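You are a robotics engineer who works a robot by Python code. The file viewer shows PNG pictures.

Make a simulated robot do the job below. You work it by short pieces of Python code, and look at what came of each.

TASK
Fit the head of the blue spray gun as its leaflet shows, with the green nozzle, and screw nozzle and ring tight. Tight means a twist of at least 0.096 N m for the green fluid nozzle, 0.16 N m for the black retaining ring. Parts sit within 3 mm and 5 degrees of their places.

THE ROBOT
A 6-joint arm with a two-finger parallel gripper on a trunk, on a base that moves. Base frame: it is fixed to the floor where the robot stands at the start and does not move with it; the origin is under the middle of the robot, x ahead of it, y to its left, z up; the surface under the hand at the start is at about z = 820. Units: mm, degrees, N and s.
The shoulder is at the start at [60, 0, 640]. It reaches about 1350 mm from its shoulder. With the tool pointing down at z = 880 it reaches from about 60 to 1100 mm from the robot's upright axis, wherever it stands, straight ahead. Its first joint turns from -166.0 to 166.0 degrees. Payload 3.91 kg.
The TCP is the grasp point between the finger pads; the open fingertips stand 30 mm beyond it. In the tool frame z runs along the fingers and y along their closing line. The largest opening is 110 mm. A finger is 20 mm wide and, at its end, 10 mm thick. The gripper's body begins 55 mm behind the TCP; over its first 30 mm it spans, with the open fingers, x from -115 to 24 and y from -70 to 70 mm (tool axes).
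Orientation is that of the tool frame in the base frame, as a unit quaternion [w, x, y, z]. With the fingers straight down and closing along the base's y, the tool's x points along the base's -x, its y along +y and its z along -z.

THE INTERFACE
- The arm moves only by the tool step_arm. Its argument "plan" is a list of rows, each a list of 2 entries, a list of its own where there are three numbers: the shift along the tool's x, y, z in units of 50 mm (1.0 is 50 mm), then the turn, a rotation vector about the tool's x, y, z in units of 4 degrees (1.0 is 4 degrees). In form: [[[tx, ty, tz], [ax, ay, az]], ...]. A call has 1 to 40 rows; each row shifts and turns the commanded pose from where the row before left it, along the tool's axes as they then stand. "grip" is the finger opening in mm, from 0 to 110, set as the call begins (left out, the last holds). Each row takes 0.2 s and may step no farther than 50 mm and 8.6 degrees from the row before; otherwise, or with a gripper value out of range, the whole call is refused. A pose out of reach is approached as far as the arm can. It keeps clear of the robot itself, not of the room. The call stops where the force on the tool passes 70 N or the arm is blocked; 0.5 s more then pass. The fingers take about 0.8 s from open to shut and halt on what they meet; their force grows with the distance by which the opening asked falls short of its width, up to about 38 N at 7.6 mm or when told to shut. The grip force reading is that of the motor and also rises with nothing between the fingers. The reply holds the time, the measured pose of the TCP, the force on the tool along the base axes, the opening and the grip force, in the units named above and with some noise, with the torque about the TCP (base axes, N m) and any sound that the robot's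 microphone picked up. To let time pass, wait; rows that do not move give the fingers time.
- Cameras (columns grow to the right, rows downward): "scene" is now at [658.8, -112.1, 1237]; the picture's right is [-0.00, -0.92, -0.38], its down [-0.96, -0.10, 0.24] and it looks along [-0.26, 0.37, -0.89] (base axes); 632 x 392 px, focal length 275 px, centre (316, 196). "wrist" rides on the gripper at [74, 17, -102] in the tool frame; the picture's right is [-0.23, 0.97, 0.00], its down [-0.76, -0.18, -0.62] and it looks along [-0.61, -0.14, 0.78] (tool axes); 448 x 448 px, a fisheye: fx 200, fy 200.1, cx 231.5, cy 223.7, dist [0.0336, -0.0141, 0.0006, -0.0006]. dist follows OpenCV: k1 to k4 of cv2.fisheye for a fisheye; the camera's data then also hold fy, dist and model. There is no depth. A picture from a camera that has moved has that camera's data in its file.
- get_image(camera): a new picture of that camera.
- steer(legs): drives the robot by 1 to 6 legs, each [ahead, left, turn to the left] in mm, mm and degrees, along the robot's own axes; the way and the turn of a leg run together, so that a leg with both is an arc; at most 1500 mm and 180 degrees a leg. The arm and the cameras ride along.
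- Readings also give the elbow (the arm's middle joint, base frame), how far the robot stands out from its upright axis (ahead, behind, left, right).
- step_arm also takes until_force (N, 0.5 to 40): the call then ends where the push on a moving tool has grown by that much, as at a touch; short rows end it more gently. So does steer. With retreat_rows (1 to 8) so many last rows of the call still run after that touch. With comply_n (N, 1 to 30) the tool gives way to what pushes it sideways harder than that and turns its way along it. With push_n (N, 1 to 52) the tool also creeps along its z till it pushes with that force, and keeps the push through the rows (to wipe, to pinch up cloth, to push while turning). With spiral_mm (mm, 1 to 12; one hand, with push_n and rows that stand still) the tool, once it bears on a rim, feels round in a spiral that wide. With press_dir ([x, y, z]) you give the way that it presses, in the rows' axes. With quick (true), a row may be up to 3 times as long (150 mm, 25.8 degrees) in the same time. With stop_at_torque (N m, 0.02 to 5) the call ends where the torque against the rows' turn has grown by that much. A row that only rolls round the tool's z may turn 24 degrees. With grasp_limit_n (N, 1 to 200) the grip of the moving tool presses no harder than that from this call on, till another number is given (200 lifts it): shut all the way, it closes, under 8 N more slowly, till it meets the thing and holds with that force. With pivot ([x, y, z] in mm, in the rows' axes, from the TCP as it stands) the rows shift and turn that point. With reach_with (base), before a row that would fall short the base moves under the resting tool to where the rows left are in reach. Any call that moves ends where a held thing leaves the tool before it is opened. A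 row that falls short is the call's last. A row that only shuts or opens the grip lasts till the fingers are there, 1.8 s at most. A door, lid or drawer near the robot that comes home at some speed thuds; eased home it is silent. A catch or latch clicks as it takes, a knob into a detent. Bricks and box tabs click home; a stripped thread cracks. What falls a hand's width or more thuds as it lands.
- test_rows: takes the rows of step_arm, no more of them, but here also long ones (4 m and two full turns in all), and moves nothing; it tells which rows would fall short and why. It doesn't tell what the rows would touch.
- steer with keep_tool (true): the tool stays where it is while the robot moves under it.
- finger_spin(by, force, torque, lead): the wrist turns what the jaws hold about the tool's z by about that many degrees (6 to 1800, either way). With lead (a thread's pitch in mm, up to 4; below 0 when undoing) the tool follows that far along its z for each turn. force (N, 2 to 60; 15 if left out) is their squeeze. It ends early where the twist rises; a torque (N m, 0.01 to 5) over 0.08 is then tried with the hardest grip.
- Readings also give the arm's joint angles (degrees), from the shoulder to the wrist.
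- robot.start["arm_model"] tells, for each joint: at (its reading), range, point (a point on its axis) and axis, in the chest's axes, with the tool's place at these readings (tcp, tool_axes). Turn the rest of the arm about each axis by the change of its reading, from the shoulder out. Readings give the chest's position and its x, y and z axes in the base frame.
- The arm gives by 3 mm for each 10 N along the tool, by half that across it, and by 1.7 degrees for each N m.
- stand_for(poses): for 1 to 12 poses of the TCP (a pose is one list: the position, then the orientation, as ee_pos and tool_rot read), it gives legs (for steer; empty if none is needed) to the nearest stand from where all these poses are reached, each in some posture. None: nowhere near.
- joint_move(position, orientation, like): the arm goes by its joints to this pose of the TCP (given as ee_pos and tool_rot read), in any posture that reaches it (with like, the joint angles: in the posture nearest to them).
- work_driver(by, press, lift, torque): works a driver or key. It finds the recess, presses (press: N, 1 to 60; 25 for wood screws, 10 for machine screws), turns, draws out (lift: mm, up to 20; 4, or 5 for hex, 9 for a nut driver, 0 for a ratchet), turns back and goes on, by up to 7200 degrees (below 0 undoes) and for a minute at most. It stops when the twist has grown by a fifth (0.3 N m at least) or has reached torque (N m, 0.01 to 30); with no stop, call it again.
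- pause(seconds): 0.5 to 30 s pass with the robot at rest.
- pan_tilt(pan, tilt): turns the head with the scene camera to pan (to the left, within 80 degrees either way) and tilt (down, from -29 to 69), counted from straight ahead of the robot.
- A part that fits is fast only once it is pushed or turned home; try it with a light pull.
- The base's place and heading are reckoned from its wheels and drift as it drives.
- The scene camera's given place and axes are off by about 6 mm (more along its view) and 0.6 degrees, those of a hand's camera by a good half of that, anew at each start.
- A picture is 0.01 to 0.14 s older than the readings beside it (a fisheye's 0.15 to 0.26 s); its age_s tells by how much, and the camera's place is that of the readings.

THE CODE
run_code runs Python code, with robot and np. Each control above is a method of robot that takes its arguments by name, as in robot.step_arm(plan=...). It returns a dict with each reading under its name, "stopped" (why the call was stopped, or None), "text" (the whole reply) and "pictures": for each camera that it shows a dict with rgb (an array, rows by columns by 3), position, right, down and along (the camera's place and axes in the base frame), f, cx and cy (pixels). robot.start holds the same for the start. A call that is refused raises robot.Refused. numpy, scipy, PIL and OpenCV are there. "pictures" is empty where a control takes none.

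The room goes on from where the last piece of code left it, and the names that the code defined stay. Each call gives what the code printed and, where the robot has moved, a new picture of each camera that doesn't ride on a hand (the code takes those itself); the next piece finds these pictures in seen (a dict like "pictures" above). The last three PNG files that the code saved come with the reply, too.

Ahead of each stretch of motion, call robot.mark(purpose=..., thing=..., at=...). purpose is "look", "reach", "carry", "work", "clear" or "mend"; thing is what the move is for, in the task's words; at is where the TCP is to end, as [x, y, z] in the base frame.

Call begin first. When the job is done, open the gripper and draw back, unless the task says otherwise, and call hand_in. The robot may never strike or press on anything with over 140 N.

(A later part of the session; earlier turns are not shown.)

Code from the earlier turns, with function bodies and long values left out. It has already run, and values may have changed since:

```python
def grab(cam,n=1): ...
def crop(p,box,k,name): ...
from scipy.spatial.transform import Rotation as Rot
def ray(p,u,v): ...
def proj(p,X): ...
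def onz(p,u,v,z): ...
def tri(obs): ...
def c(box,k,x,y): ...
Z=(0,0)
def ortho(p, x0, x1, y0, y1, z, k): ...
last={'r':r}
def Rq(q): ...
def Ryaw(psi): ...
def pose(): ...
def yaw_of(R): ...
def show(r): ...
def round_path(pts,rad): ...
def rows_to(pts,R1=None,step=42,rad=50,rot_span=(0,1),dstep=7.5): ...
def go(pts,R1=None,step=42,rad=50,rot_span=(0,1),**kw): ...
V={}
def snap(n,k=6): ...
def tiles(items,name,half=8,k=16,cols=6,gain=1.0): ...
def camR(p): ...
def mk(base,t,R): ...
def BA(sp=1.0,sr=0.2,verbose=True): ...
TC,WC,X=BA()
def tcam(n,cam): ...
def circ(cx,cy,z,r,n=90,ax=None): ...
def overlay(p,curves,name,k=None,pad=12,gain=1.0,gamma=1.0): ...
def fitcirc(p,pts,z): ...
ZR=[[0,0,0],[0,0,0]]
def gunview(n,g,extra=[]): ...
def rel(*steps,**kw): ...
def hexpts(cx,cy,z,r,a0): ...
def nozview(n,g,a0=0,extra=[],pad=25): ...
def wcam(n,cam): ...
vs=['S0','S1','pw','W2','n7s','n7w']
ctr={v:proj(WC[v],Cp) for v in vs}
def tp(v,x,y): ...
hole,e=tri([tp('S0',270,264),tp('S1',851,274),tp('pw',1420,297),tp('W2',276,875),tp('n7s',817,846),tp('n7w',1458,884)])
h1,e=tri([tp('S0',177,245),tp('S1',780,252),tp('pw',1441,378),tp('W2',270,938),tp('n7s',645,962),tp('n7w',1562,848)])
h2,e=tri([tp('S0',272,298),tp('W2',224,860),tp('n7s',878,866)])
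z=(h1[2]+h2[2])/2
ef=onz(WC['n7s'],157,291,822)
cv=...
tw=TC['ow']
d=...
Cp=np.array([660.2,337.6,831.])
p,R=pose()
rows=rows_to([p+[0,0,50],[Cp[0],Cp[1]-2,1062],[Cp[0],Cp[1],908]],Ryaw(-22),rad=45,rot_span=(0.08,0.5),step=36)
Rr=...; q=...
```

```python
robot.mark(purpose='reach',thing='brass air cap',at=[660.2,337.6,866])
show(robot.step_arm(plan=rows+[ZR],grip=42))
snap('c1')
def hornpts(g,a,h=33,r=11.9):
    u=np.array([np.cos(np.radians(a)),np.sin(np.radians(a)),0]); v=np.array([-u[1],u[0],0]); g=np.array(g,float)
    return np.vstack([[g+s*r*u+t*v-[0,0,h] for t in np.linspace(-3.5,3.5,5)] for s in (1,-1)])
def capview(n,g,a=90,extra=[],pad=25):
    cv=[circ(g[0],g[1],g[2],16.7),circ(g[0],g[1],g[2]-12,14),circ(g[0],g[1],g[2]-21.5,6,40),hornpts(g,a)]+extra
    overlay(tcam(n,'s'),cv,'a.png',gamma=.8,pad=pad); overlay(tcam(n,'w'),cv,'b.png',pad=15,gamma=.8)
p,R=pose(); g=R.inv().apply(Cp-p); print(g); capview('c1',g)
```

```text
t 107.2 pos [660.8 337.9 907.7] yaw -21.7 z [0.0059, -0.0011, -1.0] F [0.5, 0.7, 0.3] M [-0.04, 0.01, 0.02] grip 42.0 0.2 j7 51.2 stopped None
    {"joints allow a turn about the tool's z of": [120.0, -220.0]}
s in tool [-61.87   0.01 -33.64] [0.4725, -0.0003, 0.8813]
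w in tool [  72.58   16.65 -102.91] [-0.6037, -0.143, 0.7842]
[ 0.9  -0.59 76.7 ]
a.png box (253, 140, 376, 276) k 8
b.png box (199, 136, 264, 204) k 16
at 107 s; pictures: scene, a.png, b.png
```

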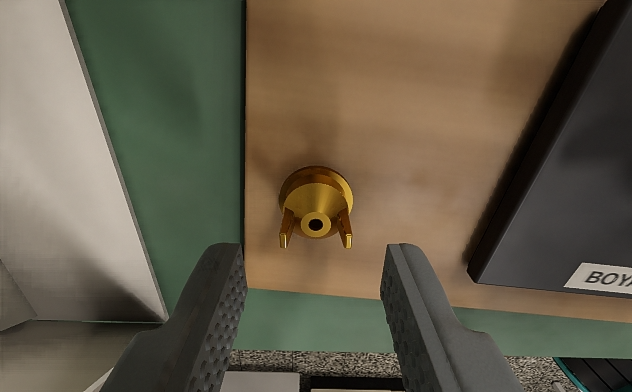

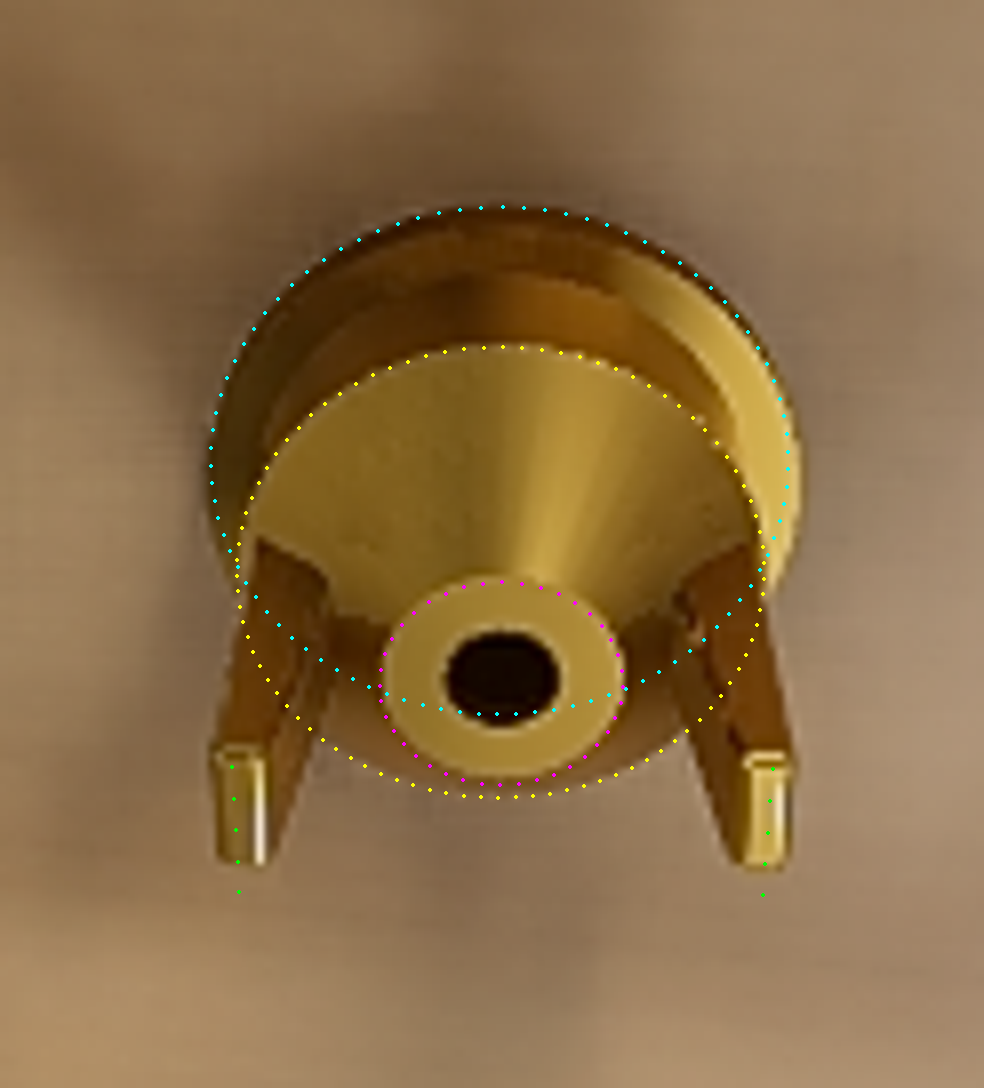

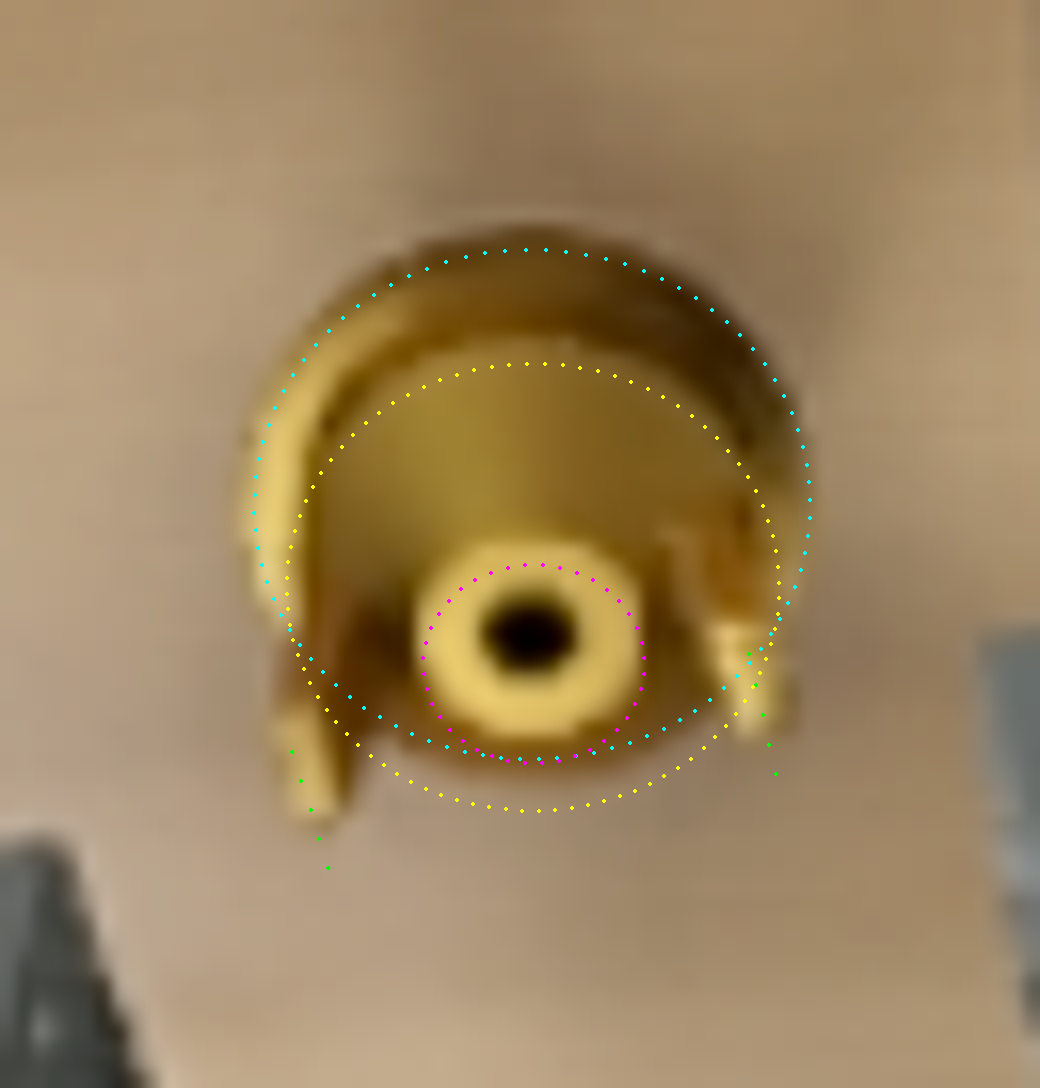

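```python
robot.mark(purpose='reach',thing='brass air cap',at=[659.6,337.7,866.7])
rel((0.5,-0.3,6),(0.6,-0.4,12),(0,0,12),(0,0,8),(0,0,3),(0,0,0),grip=38)
snap('c2'); capview('c2',[0,0,36.3])
```

```text
t 108.5 pos [658.8 337.7 866.2] yaw -21.7 z [0.0039, -0.0008, -1.0] F [0.3, 0.2, 0.2] M [0.0, 0.01, -0.02] grip 38.0 0.1 j7 51.3 stopped None
    {"joints allow a turn about the tool's z of": [120.0, -220.0]}
s in tool [-62.03   0.52 -33.56] [0.4712, -0.0011, 0.8821]
w in tool [  73.32   17.16 -101.98] [-0.6047, -0.1433, 0.7835]
a.png box (234, 187, 392, 385) k 5
b.png box (196, 153, 269, 234) k 13
at 109 s; pictures: scene, a.png, b.png
```

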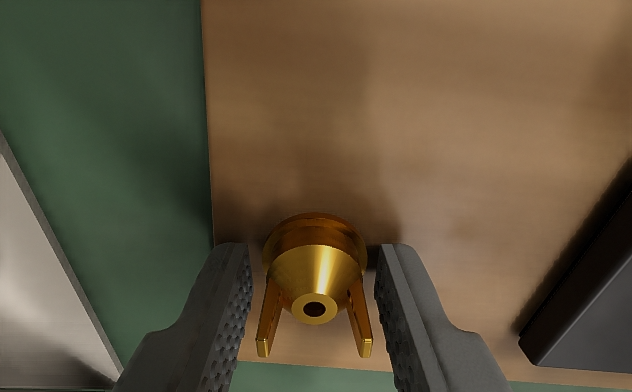

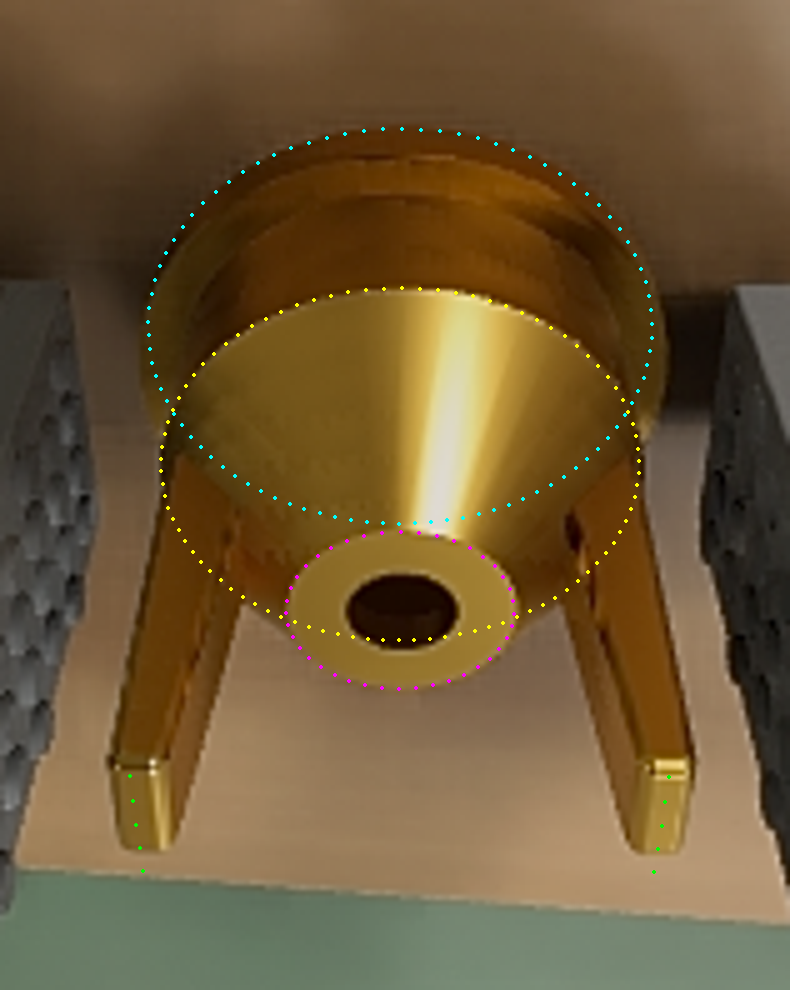

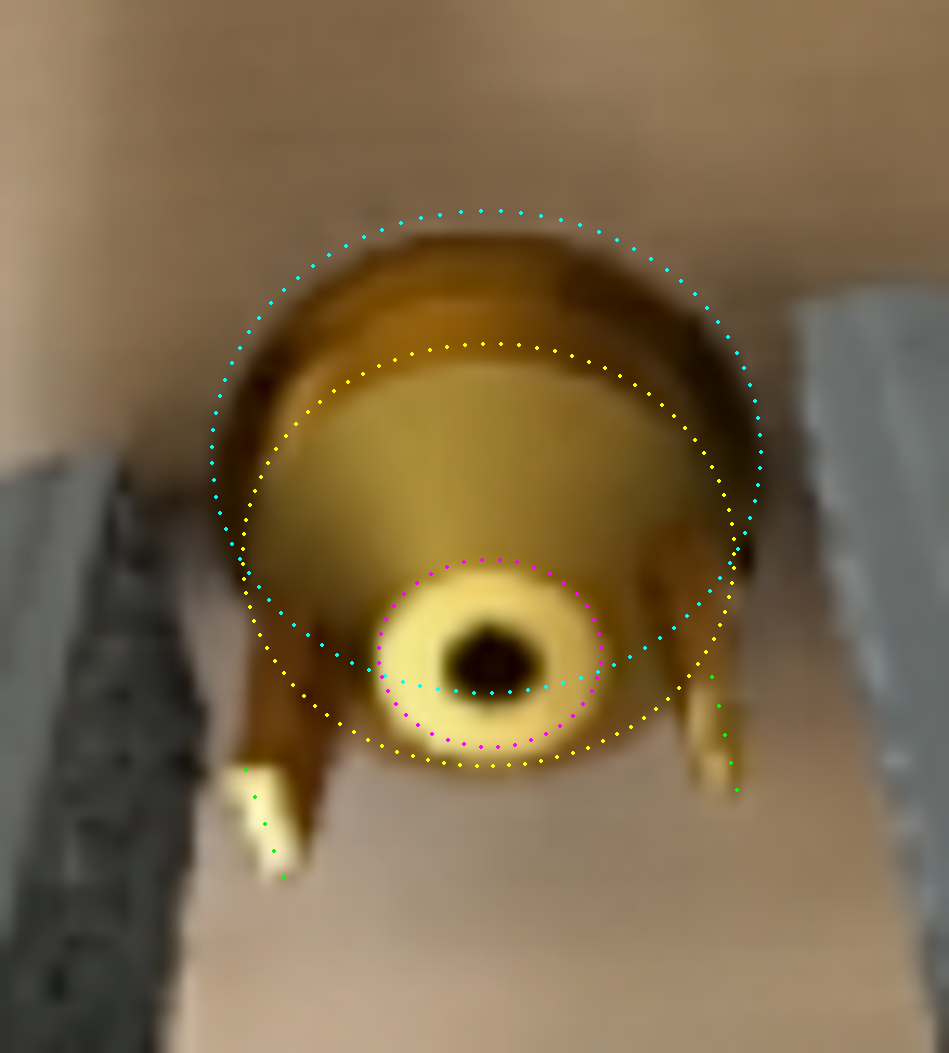

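```python
show(robot.step_arm(plan=[ZR],grip=0,grasp_limit_n=15))
if 25<last['r']['grip_width']<29:
    G=np.array([612.6,194.3,986.0]); T=np.array([G[0]-0.4,G[1]+0.2,1047.])
    robot.mark(purpose='carry',thing='brass air cap',at=[T[0],T[1],1025])
    p,R=pose()
    rows=rows_to([[p[0],p[1],1078],[T[0],T[1],1078],T],Ryaw(-27.5),rad=40,rot_span=(0.5,0.9),step=36)
    show(robot.step_arm(plan=rows+[ZR]))
snap('c3'); p,R=pose(); g=R.inv().apply(G-p); print(g)
capview('c3',[-0.5,0,35.6],extra=[circ(g[0],g[1],g[2]-3.2,15.73),circ(g[0],g[1],g[2]+4.8,17.2)])
```

```text
t 109.6 pos [658.8 337.9 865.9] yaw -21.7 z [-0.0027, -0.0036, -1.0] F [0.0, -0.5, -0.2] M [-0.01, 0.01, -0.01] grip 27.7 14.2 j7 51.3 stopped None
    {'mean force': [0.22, 0.0, -0.22], "joints allow a turn about the tool's z of": [120.0, -220.0]}
t 112.8 pos [ 609.7  194.1 1047.7] yaw -27.8 z [-0.0005, 0.0063, -1.0] F [0.1, 0.0, -1.0] M [-0.01, 0.01, 0.01] grip 27.7 14.2 j7 46.8 stopped None
    {"joints allow a turn about the tool's z of": [120.0, -220.0]}
s in tool [-64.3    0.19 -33.32] [0.4684, 0.0, 0.8835]
w in tool [  71.01   17.36 -101.77] [-0.6081, -0.1382, 0.7816]
[-2.68  1.2  61.7 ]
a.png box (233, 140, 393, 387) k 4
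b.png box (196, 142, 269, 236) k 11
at 113 s; pictures: scene, a.png, b.png
```

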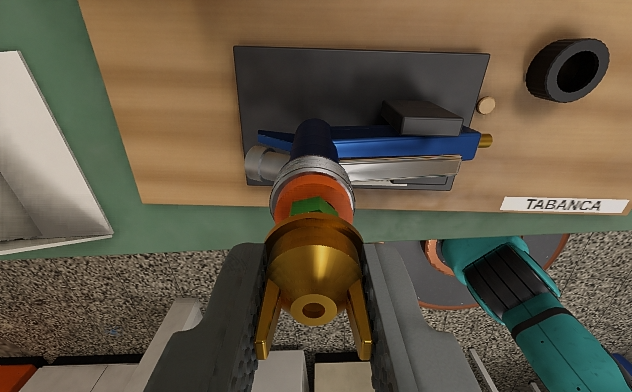

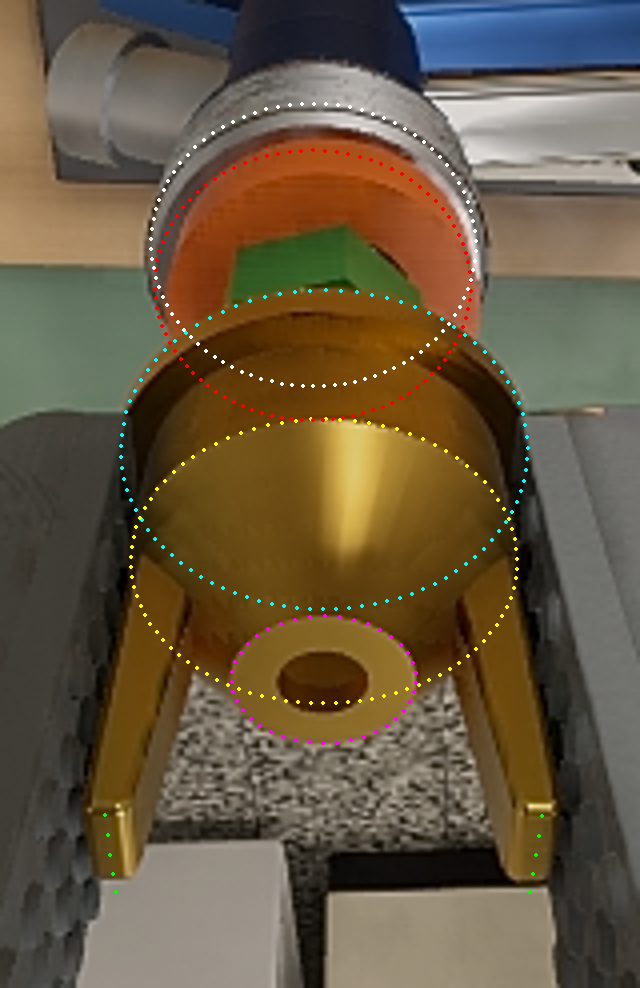

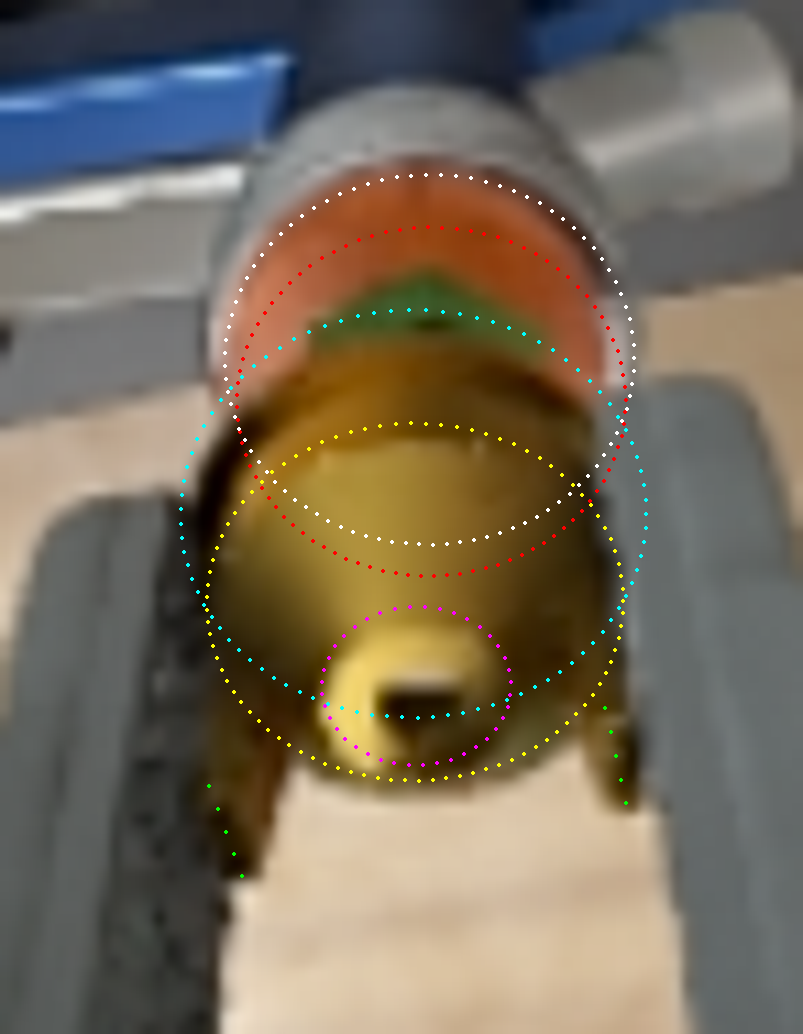

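```python
g=[-0.9,0.4,60.4]
cv=[circ(g[0],g[1],g[2]-3.2,15.6),circ(g[0],g[1],g[2]+4.8,17.1),circ(-1.2,0,34.8,16.6),circ(-1.2,0,34.8-12,13.8)]
ts=tcam('c3','s'); tw=tcam('c3','w')
overlay(ts,cv,'a.png',gamma=.8,pad=10); overlay(tw,cv,'b.png',pad=10)
ang=lambda d: np.degrees(np.arctan2(d[1],d[0]))
print('plate',ang(onz(ts,233,46,206)-onz(ts,490,53.5,206)))
print('horns',ang(onz(ts,*c((233,140),4,108,812),2.5)-onz(ts,*c((233,140),4,538,812),2.5)))
tiles([('a',ts,(233,46)),('b',ts,(490,53.5)),('h1',ts,c((233,140),4,110,843)),('h2',ts,c((233,140),4,536,844))],'c.png',half=14,k=14,cols=4)
```

```text
a.png box (252, 161, 374, 325) k 6
b.png box (202, 146, 264, 223) k 14
plate 90.92114084714449
horns 89.84597665715081
at 113 s; pictures: a.png, b.png, c.png
```

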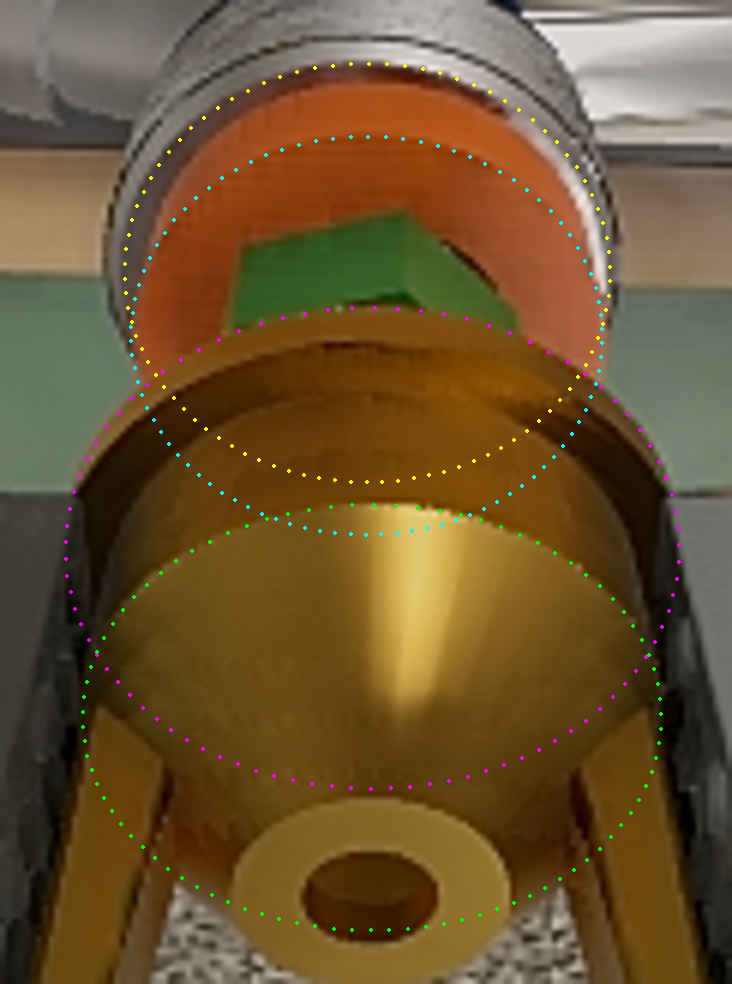

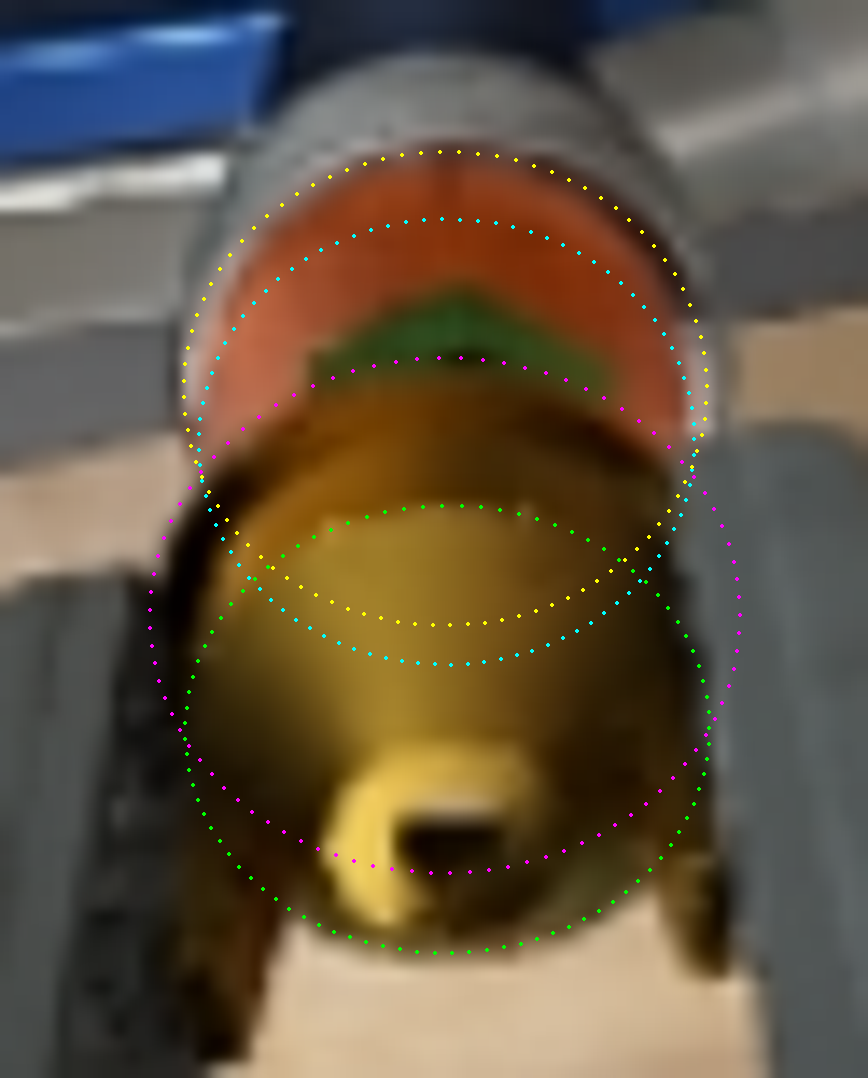

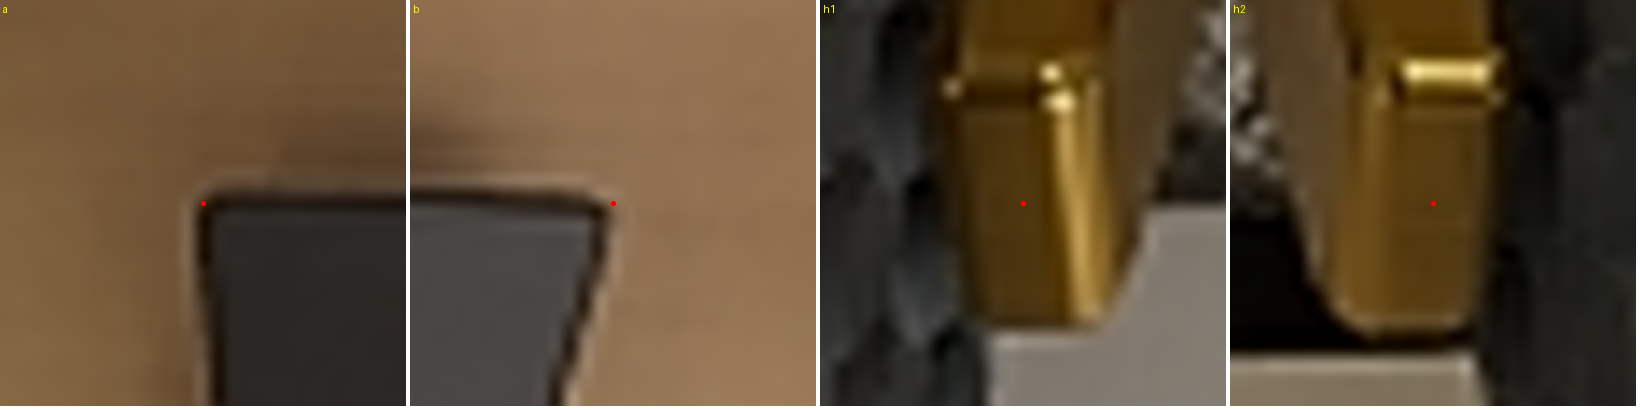

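```python
robot.mark(purpose='carry',thing='brass air cap',at=[611.5,194.3,1025])
rel((0.4,0.3,3),(0,0,4.5),(0,0,4),*[(0,0,2)]*4,*[(0,0,1.3)]*5,until_force=4)
snap('c4'); dz=V['c3']['p'][2]-V['c4']['p'][2]; print(dz,V['c3']['w']['position']-V['c4']['w']['position'])
g=[-1.2,0,38.0]
capview('c4',[-1.2,0,34.8],extra=[circ(g[0],g[1],g[2]+4.8,15.6),circ(g[0],g[1],g[2]+4.8,17.1)])
```

```text
t 115.8 pos [ 610.7  194.6 1024.4] yaw -27.7 z [-0.0005, 0.0063, -1.0] F [-0.6, 0.1, 0.5] M [-0.03, 0.0, 0.02] grip 27.7 14.2 j7 46.9 stopped stopped in row 12: the force on the tool changed by as much as was asked; the commanded pose now lies on the row's line, as far along as the tool got
    {"joints allow a turn about the tool's z of": [120.0, -220.0], 'stopped in row 12': "the force on the tool changed by as much as was asked; the commanded pose now lies on the row's line, as far along as the tool got"}
s in tool [-62.61  -0.38 -32.91] [0.4679, 0.001, 0.8838]
w in tool [  72.7    16.25 -100.77] [-0.6076, -0.1406, 0.7818]
23.299999999999955 [ 1.1 -0.2 24.3]
a.png box (232, 172, 394, 389) k 5
b.png box (197, 151, 269, 237) k 12
at 116 s; pictures: scene, a.png, b.png
```

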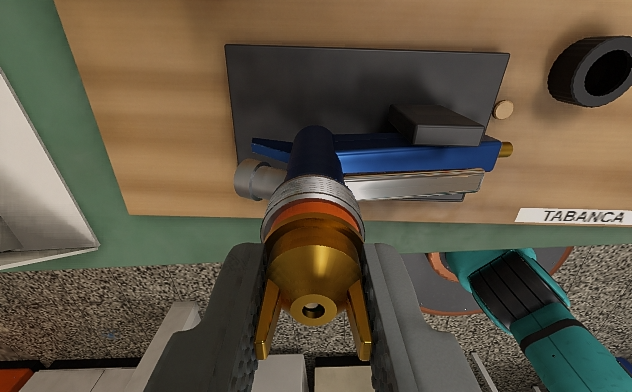

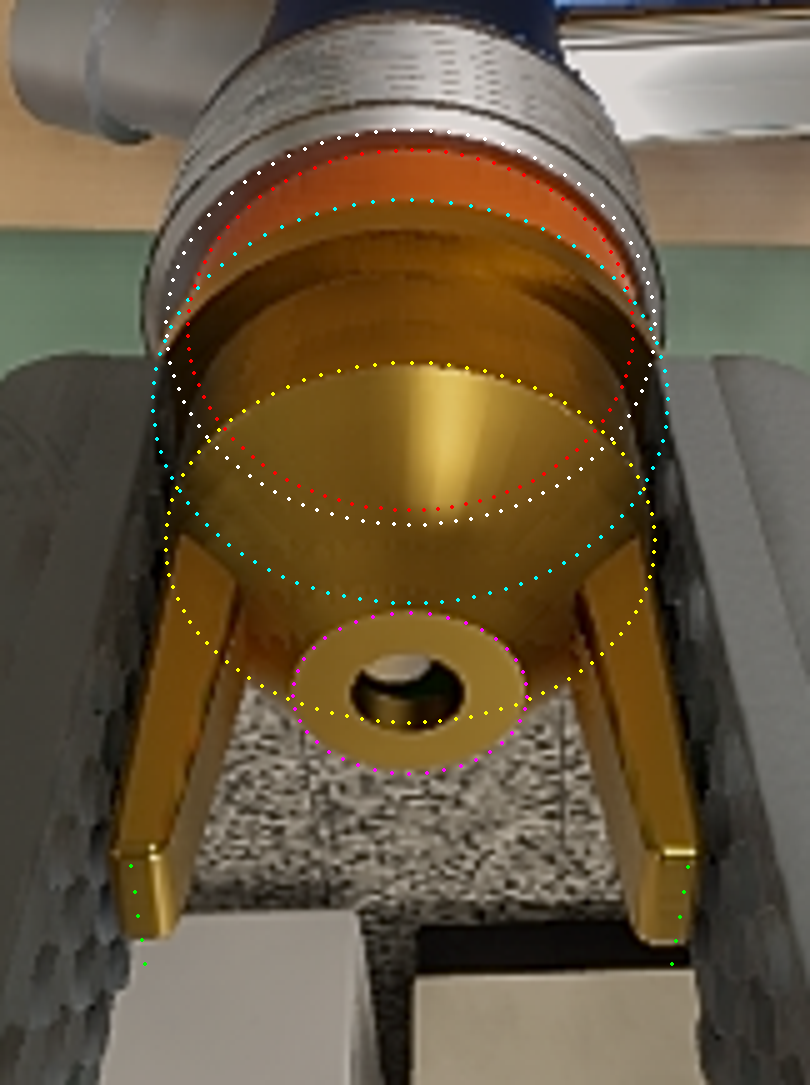

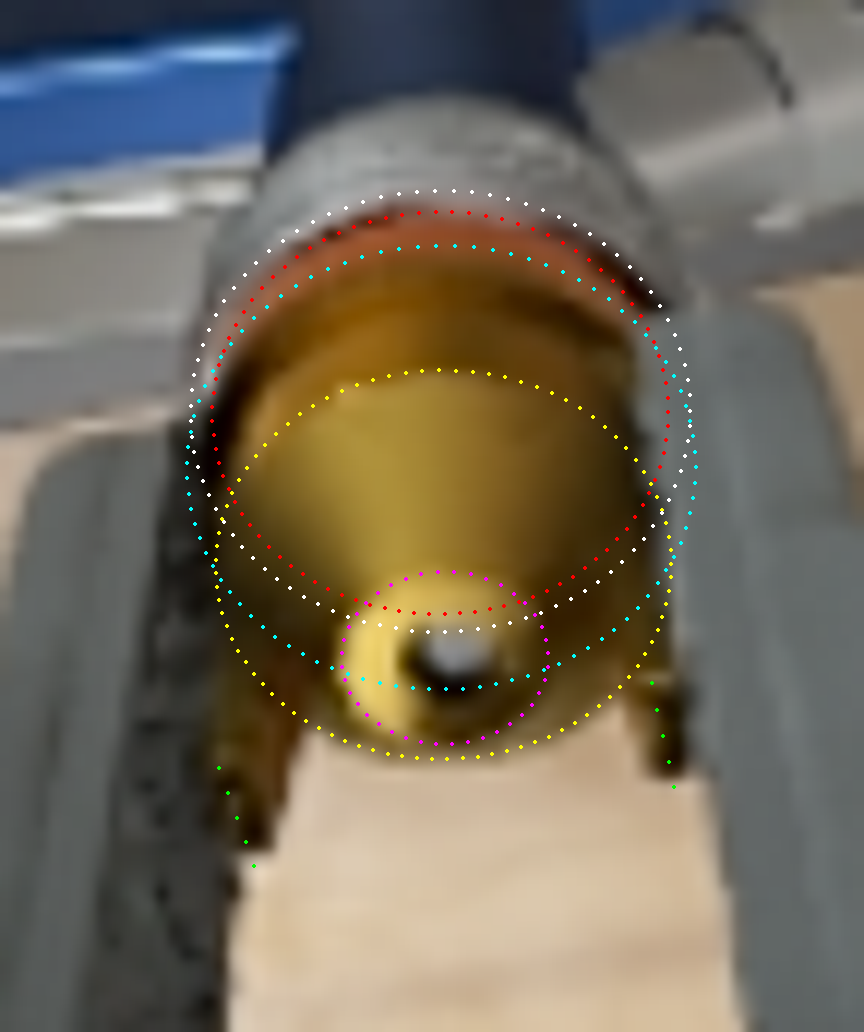

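```python
robot.mark(purpose='clear',thing='brass air cap',at=[611,194.6,1075])
show(robot.step_arm(plan=[ZR],grip=40))
K=np.array([560.3,-1.8,852.])
robot.mark(purpose='reach',thing='black retaining ring',at=[560.3,-1.8,867])
p,R=pose()
rows=rows_to([p+[0,0,62],[K[0],K[1]+4,1070],[K[0],K[1],900]],Ryaw(-15),rad=60,rot_span=(0.15,0.8),step=38)
q=p.copy();Rr=R
for a,b in rows[:5]:
    q=q+Rr.apply(np.array(a)*50); Rr=Rr*Rot.from_rotvec(np.radians(np.array(b)*4)); print(q,round(yaw_of(Rr)))
snap('c5'); capview('c5',[-1.2,0,34.8])
```

```text
t 116.3 pos [ 611.2  194.4 1024.1] yaw -27.5 z [-0.0005, 0.0063, -1.0] F [0.1, -1.1, -0.2] M [0.01, -0.04, -0.02] grip 40.6 0.2 j7 46.9 stopped None
    {'mean force': [0.22, -0.36, 0.25], "joints allow a turn about the tool's z of": [120.0, -220.0]}
[ 611.2   194.4  1031.47] -28
[ 610.91  193.31 1053.5 ] -28
[ 604.72  169.92 1078.71] -27
[ 595.36  134.59 1081.09] -25
[ 585.96   99.08 1078.12] -24
s in tool [-62.7   -0.45 -32.91] [0.4683, 0.0009, 0.8836]
w in tool [  72.49   16.26 -100.87] [-0.6072, -0.141, 0.7818]
a.png box (232, 186, 394, 389) k 5
b.png box (197, 155, 269, 237) k 13
at 116 s; pictures: scene, a.png, b.png
```

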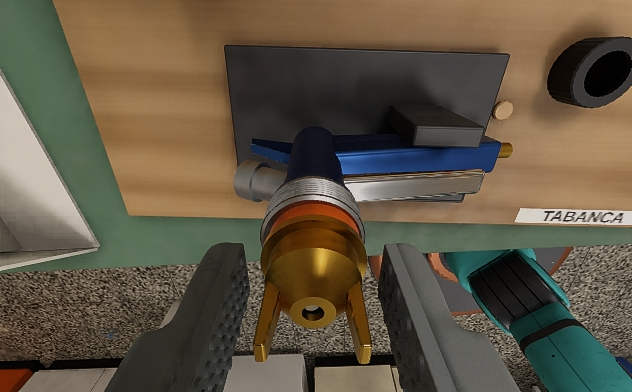

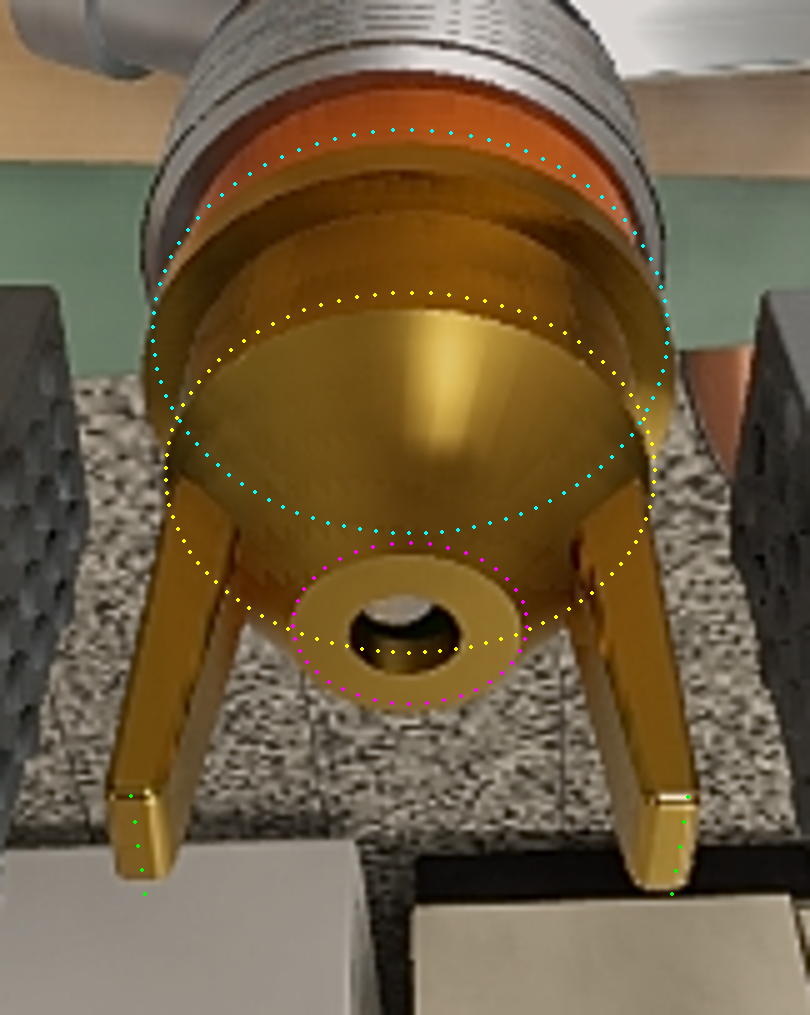

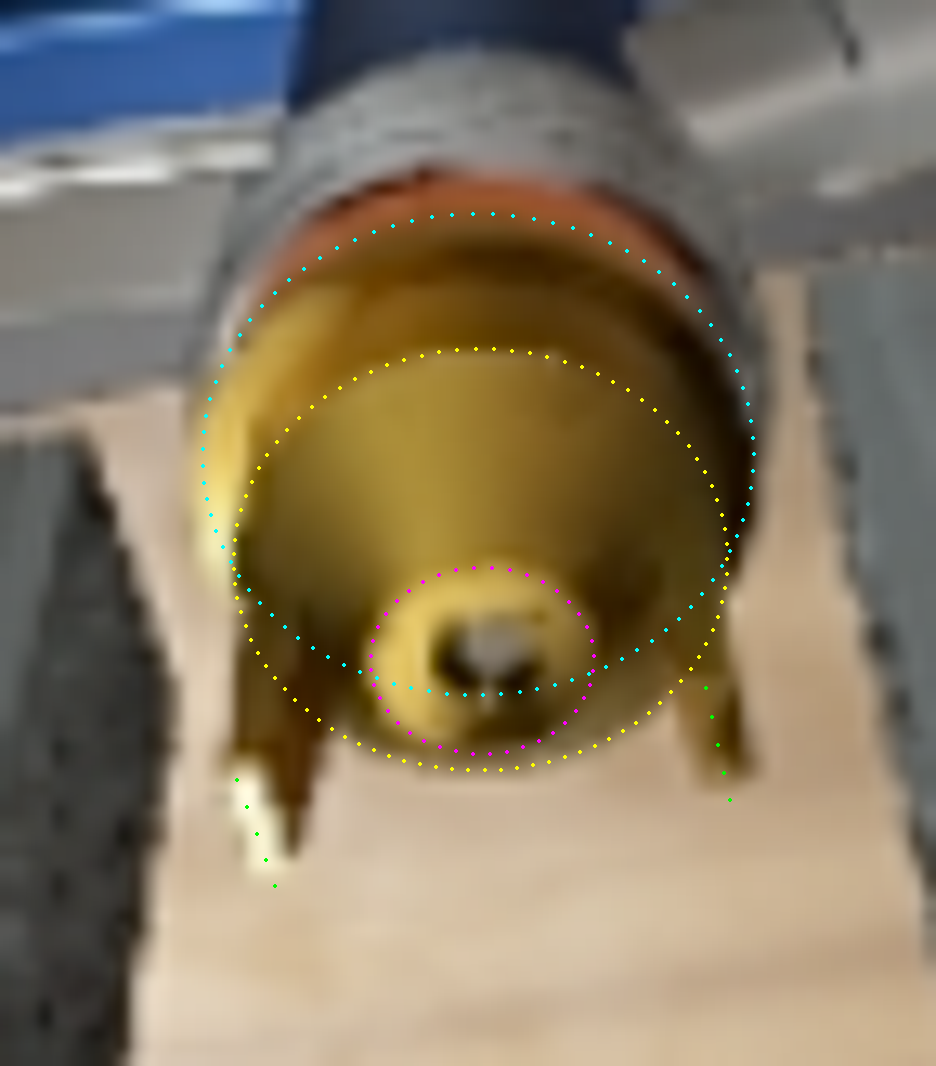

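```python
robot.mark(purpose='reach',thing='black retaining ring',at=[560.3,-1.8,867])
rows=rows_to([p+[0,0,68],[K[0],K[1]+4,1070],[K[0],K[1],900]],Ryaw(-15),rad=60,rot_span=(0.15,0.8),step=38)
show(robot.step_arm(plan=rows+[ZR],grip=62))
snap('k1')
def ringview(n,g,extra=[],pad=20,Ro=23.5,Ri=15,H=21):
    cv=[circ(g[0],g[1],g[2],Ro),circ(g[0],g[1],g[2],Ri),circ(g[0],g[1],g[2]+H,Ro)]+extra
    overlay(tcam(n,'s'),cv,'a.png',gamma=.55,pad=pad); overlay(tcam(n,'w'),cv,'b.png',pad=12,gamma=.6)
p,R=pose(); g=R.inv().apply(K-p); print(g); ringview('k1',g)
```

```text
t 119.9 pos [560.6  -2.1 897.2] yaw -15.2 z [0.0042, 0.0015, -1.0] F [0.7, 1.0, -0.3] M [-0.03, -0.02, 0.0] grip 62.4 0.1 j7 14.9 stopped None
    {"joints allow a turn about the tool's z of": [150.0, -180.0]}
s in tool [-61.51  -0.46 -34.87] [0.4664, 0.0003, 0.8846]
w in tool [  73.95   14.91 -103.14] [-0.607, -0.1418, 0.782]
[ 0.54  0.1  45.2 ]
a.png box (227, 138, 398, 307) k 6
b.png box (192, 135, 273, 218) k 13
at 120 s; pictures: scene, a.png, b.png
```

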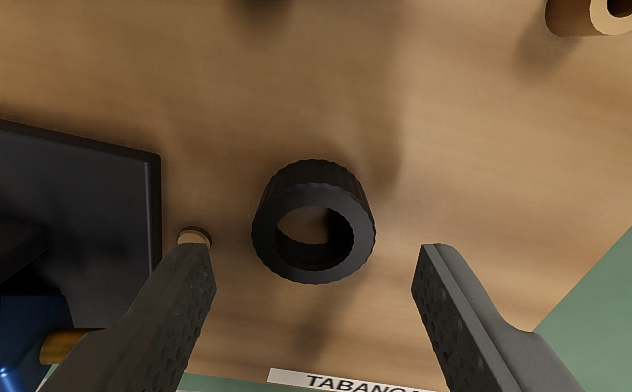

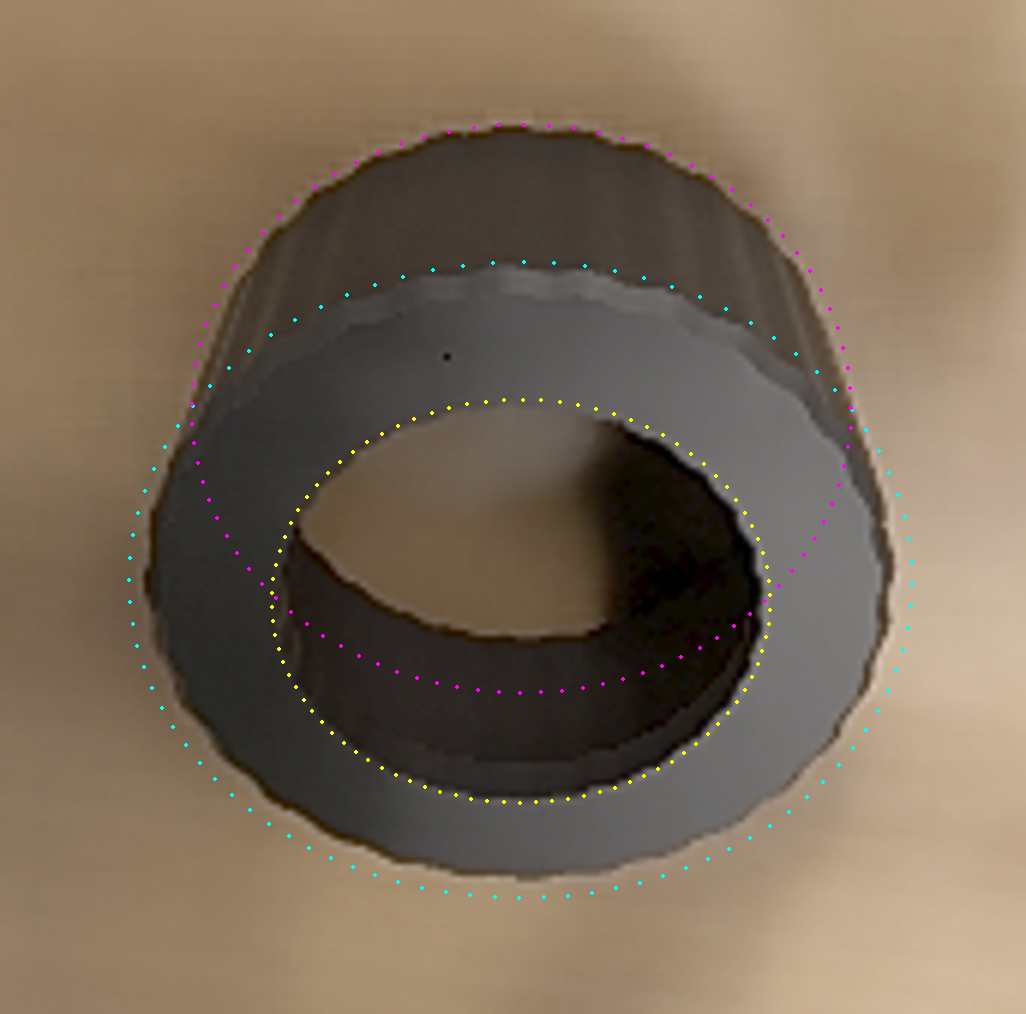

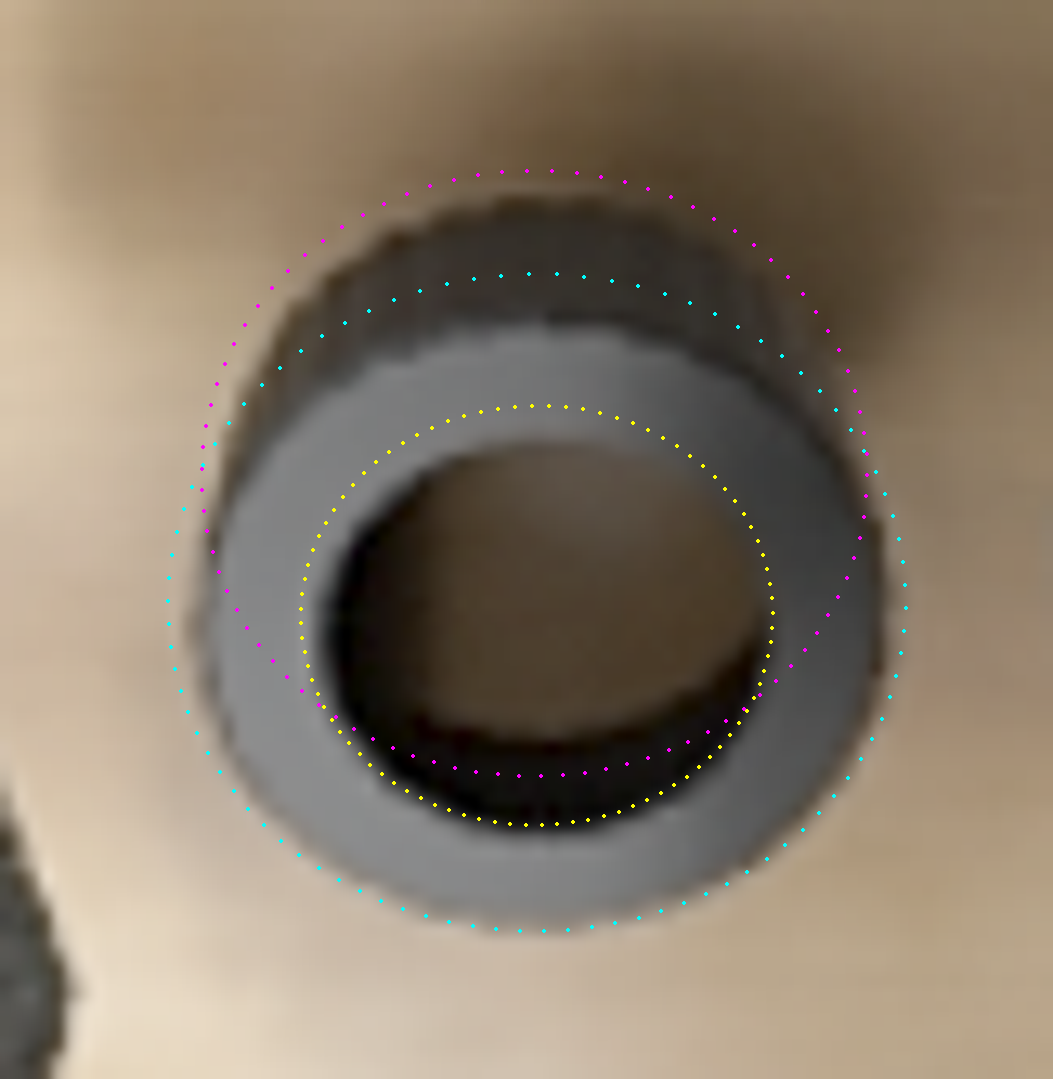

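```python
robot.mark(purpose='reach',thing='black retaining ring',at=[560.9,-2,866.5])
rel((-0.2,0.1,6),(-0.3,0.1,12),(0,0,9),(0,0,3.6),(0,0,0),grip=54)
snap('k2'); ringview('k2',[0,0,13.2],Ro=22.3,Ri=14.3,H=22)
```

```text
t 121.1 pos [561.6  -2.  868. ] yaw -15.2 z [0.002, -0.0003, -1.0] F [0.0, -1.2, 0.2] M [0.0, 0.03, 0.02] grip 54.6 0.0 j7 15.0 stopped None
    {"joints allow a turn about the tool's z of": [150.0, -180.0]}
s in tool [-61.06  -0.23 -34.78] [0.4663, 0.0018, 0.8846]
w in tool [  74.61   17.24 -103.04] [-0.608, -0.1409, 0.7814]
a.png box (206, 177, 420, 385) k 5
b.png box (189, 150, 277, 240) k 12
at 121 s; pictures: scene, a.png, b.png
```

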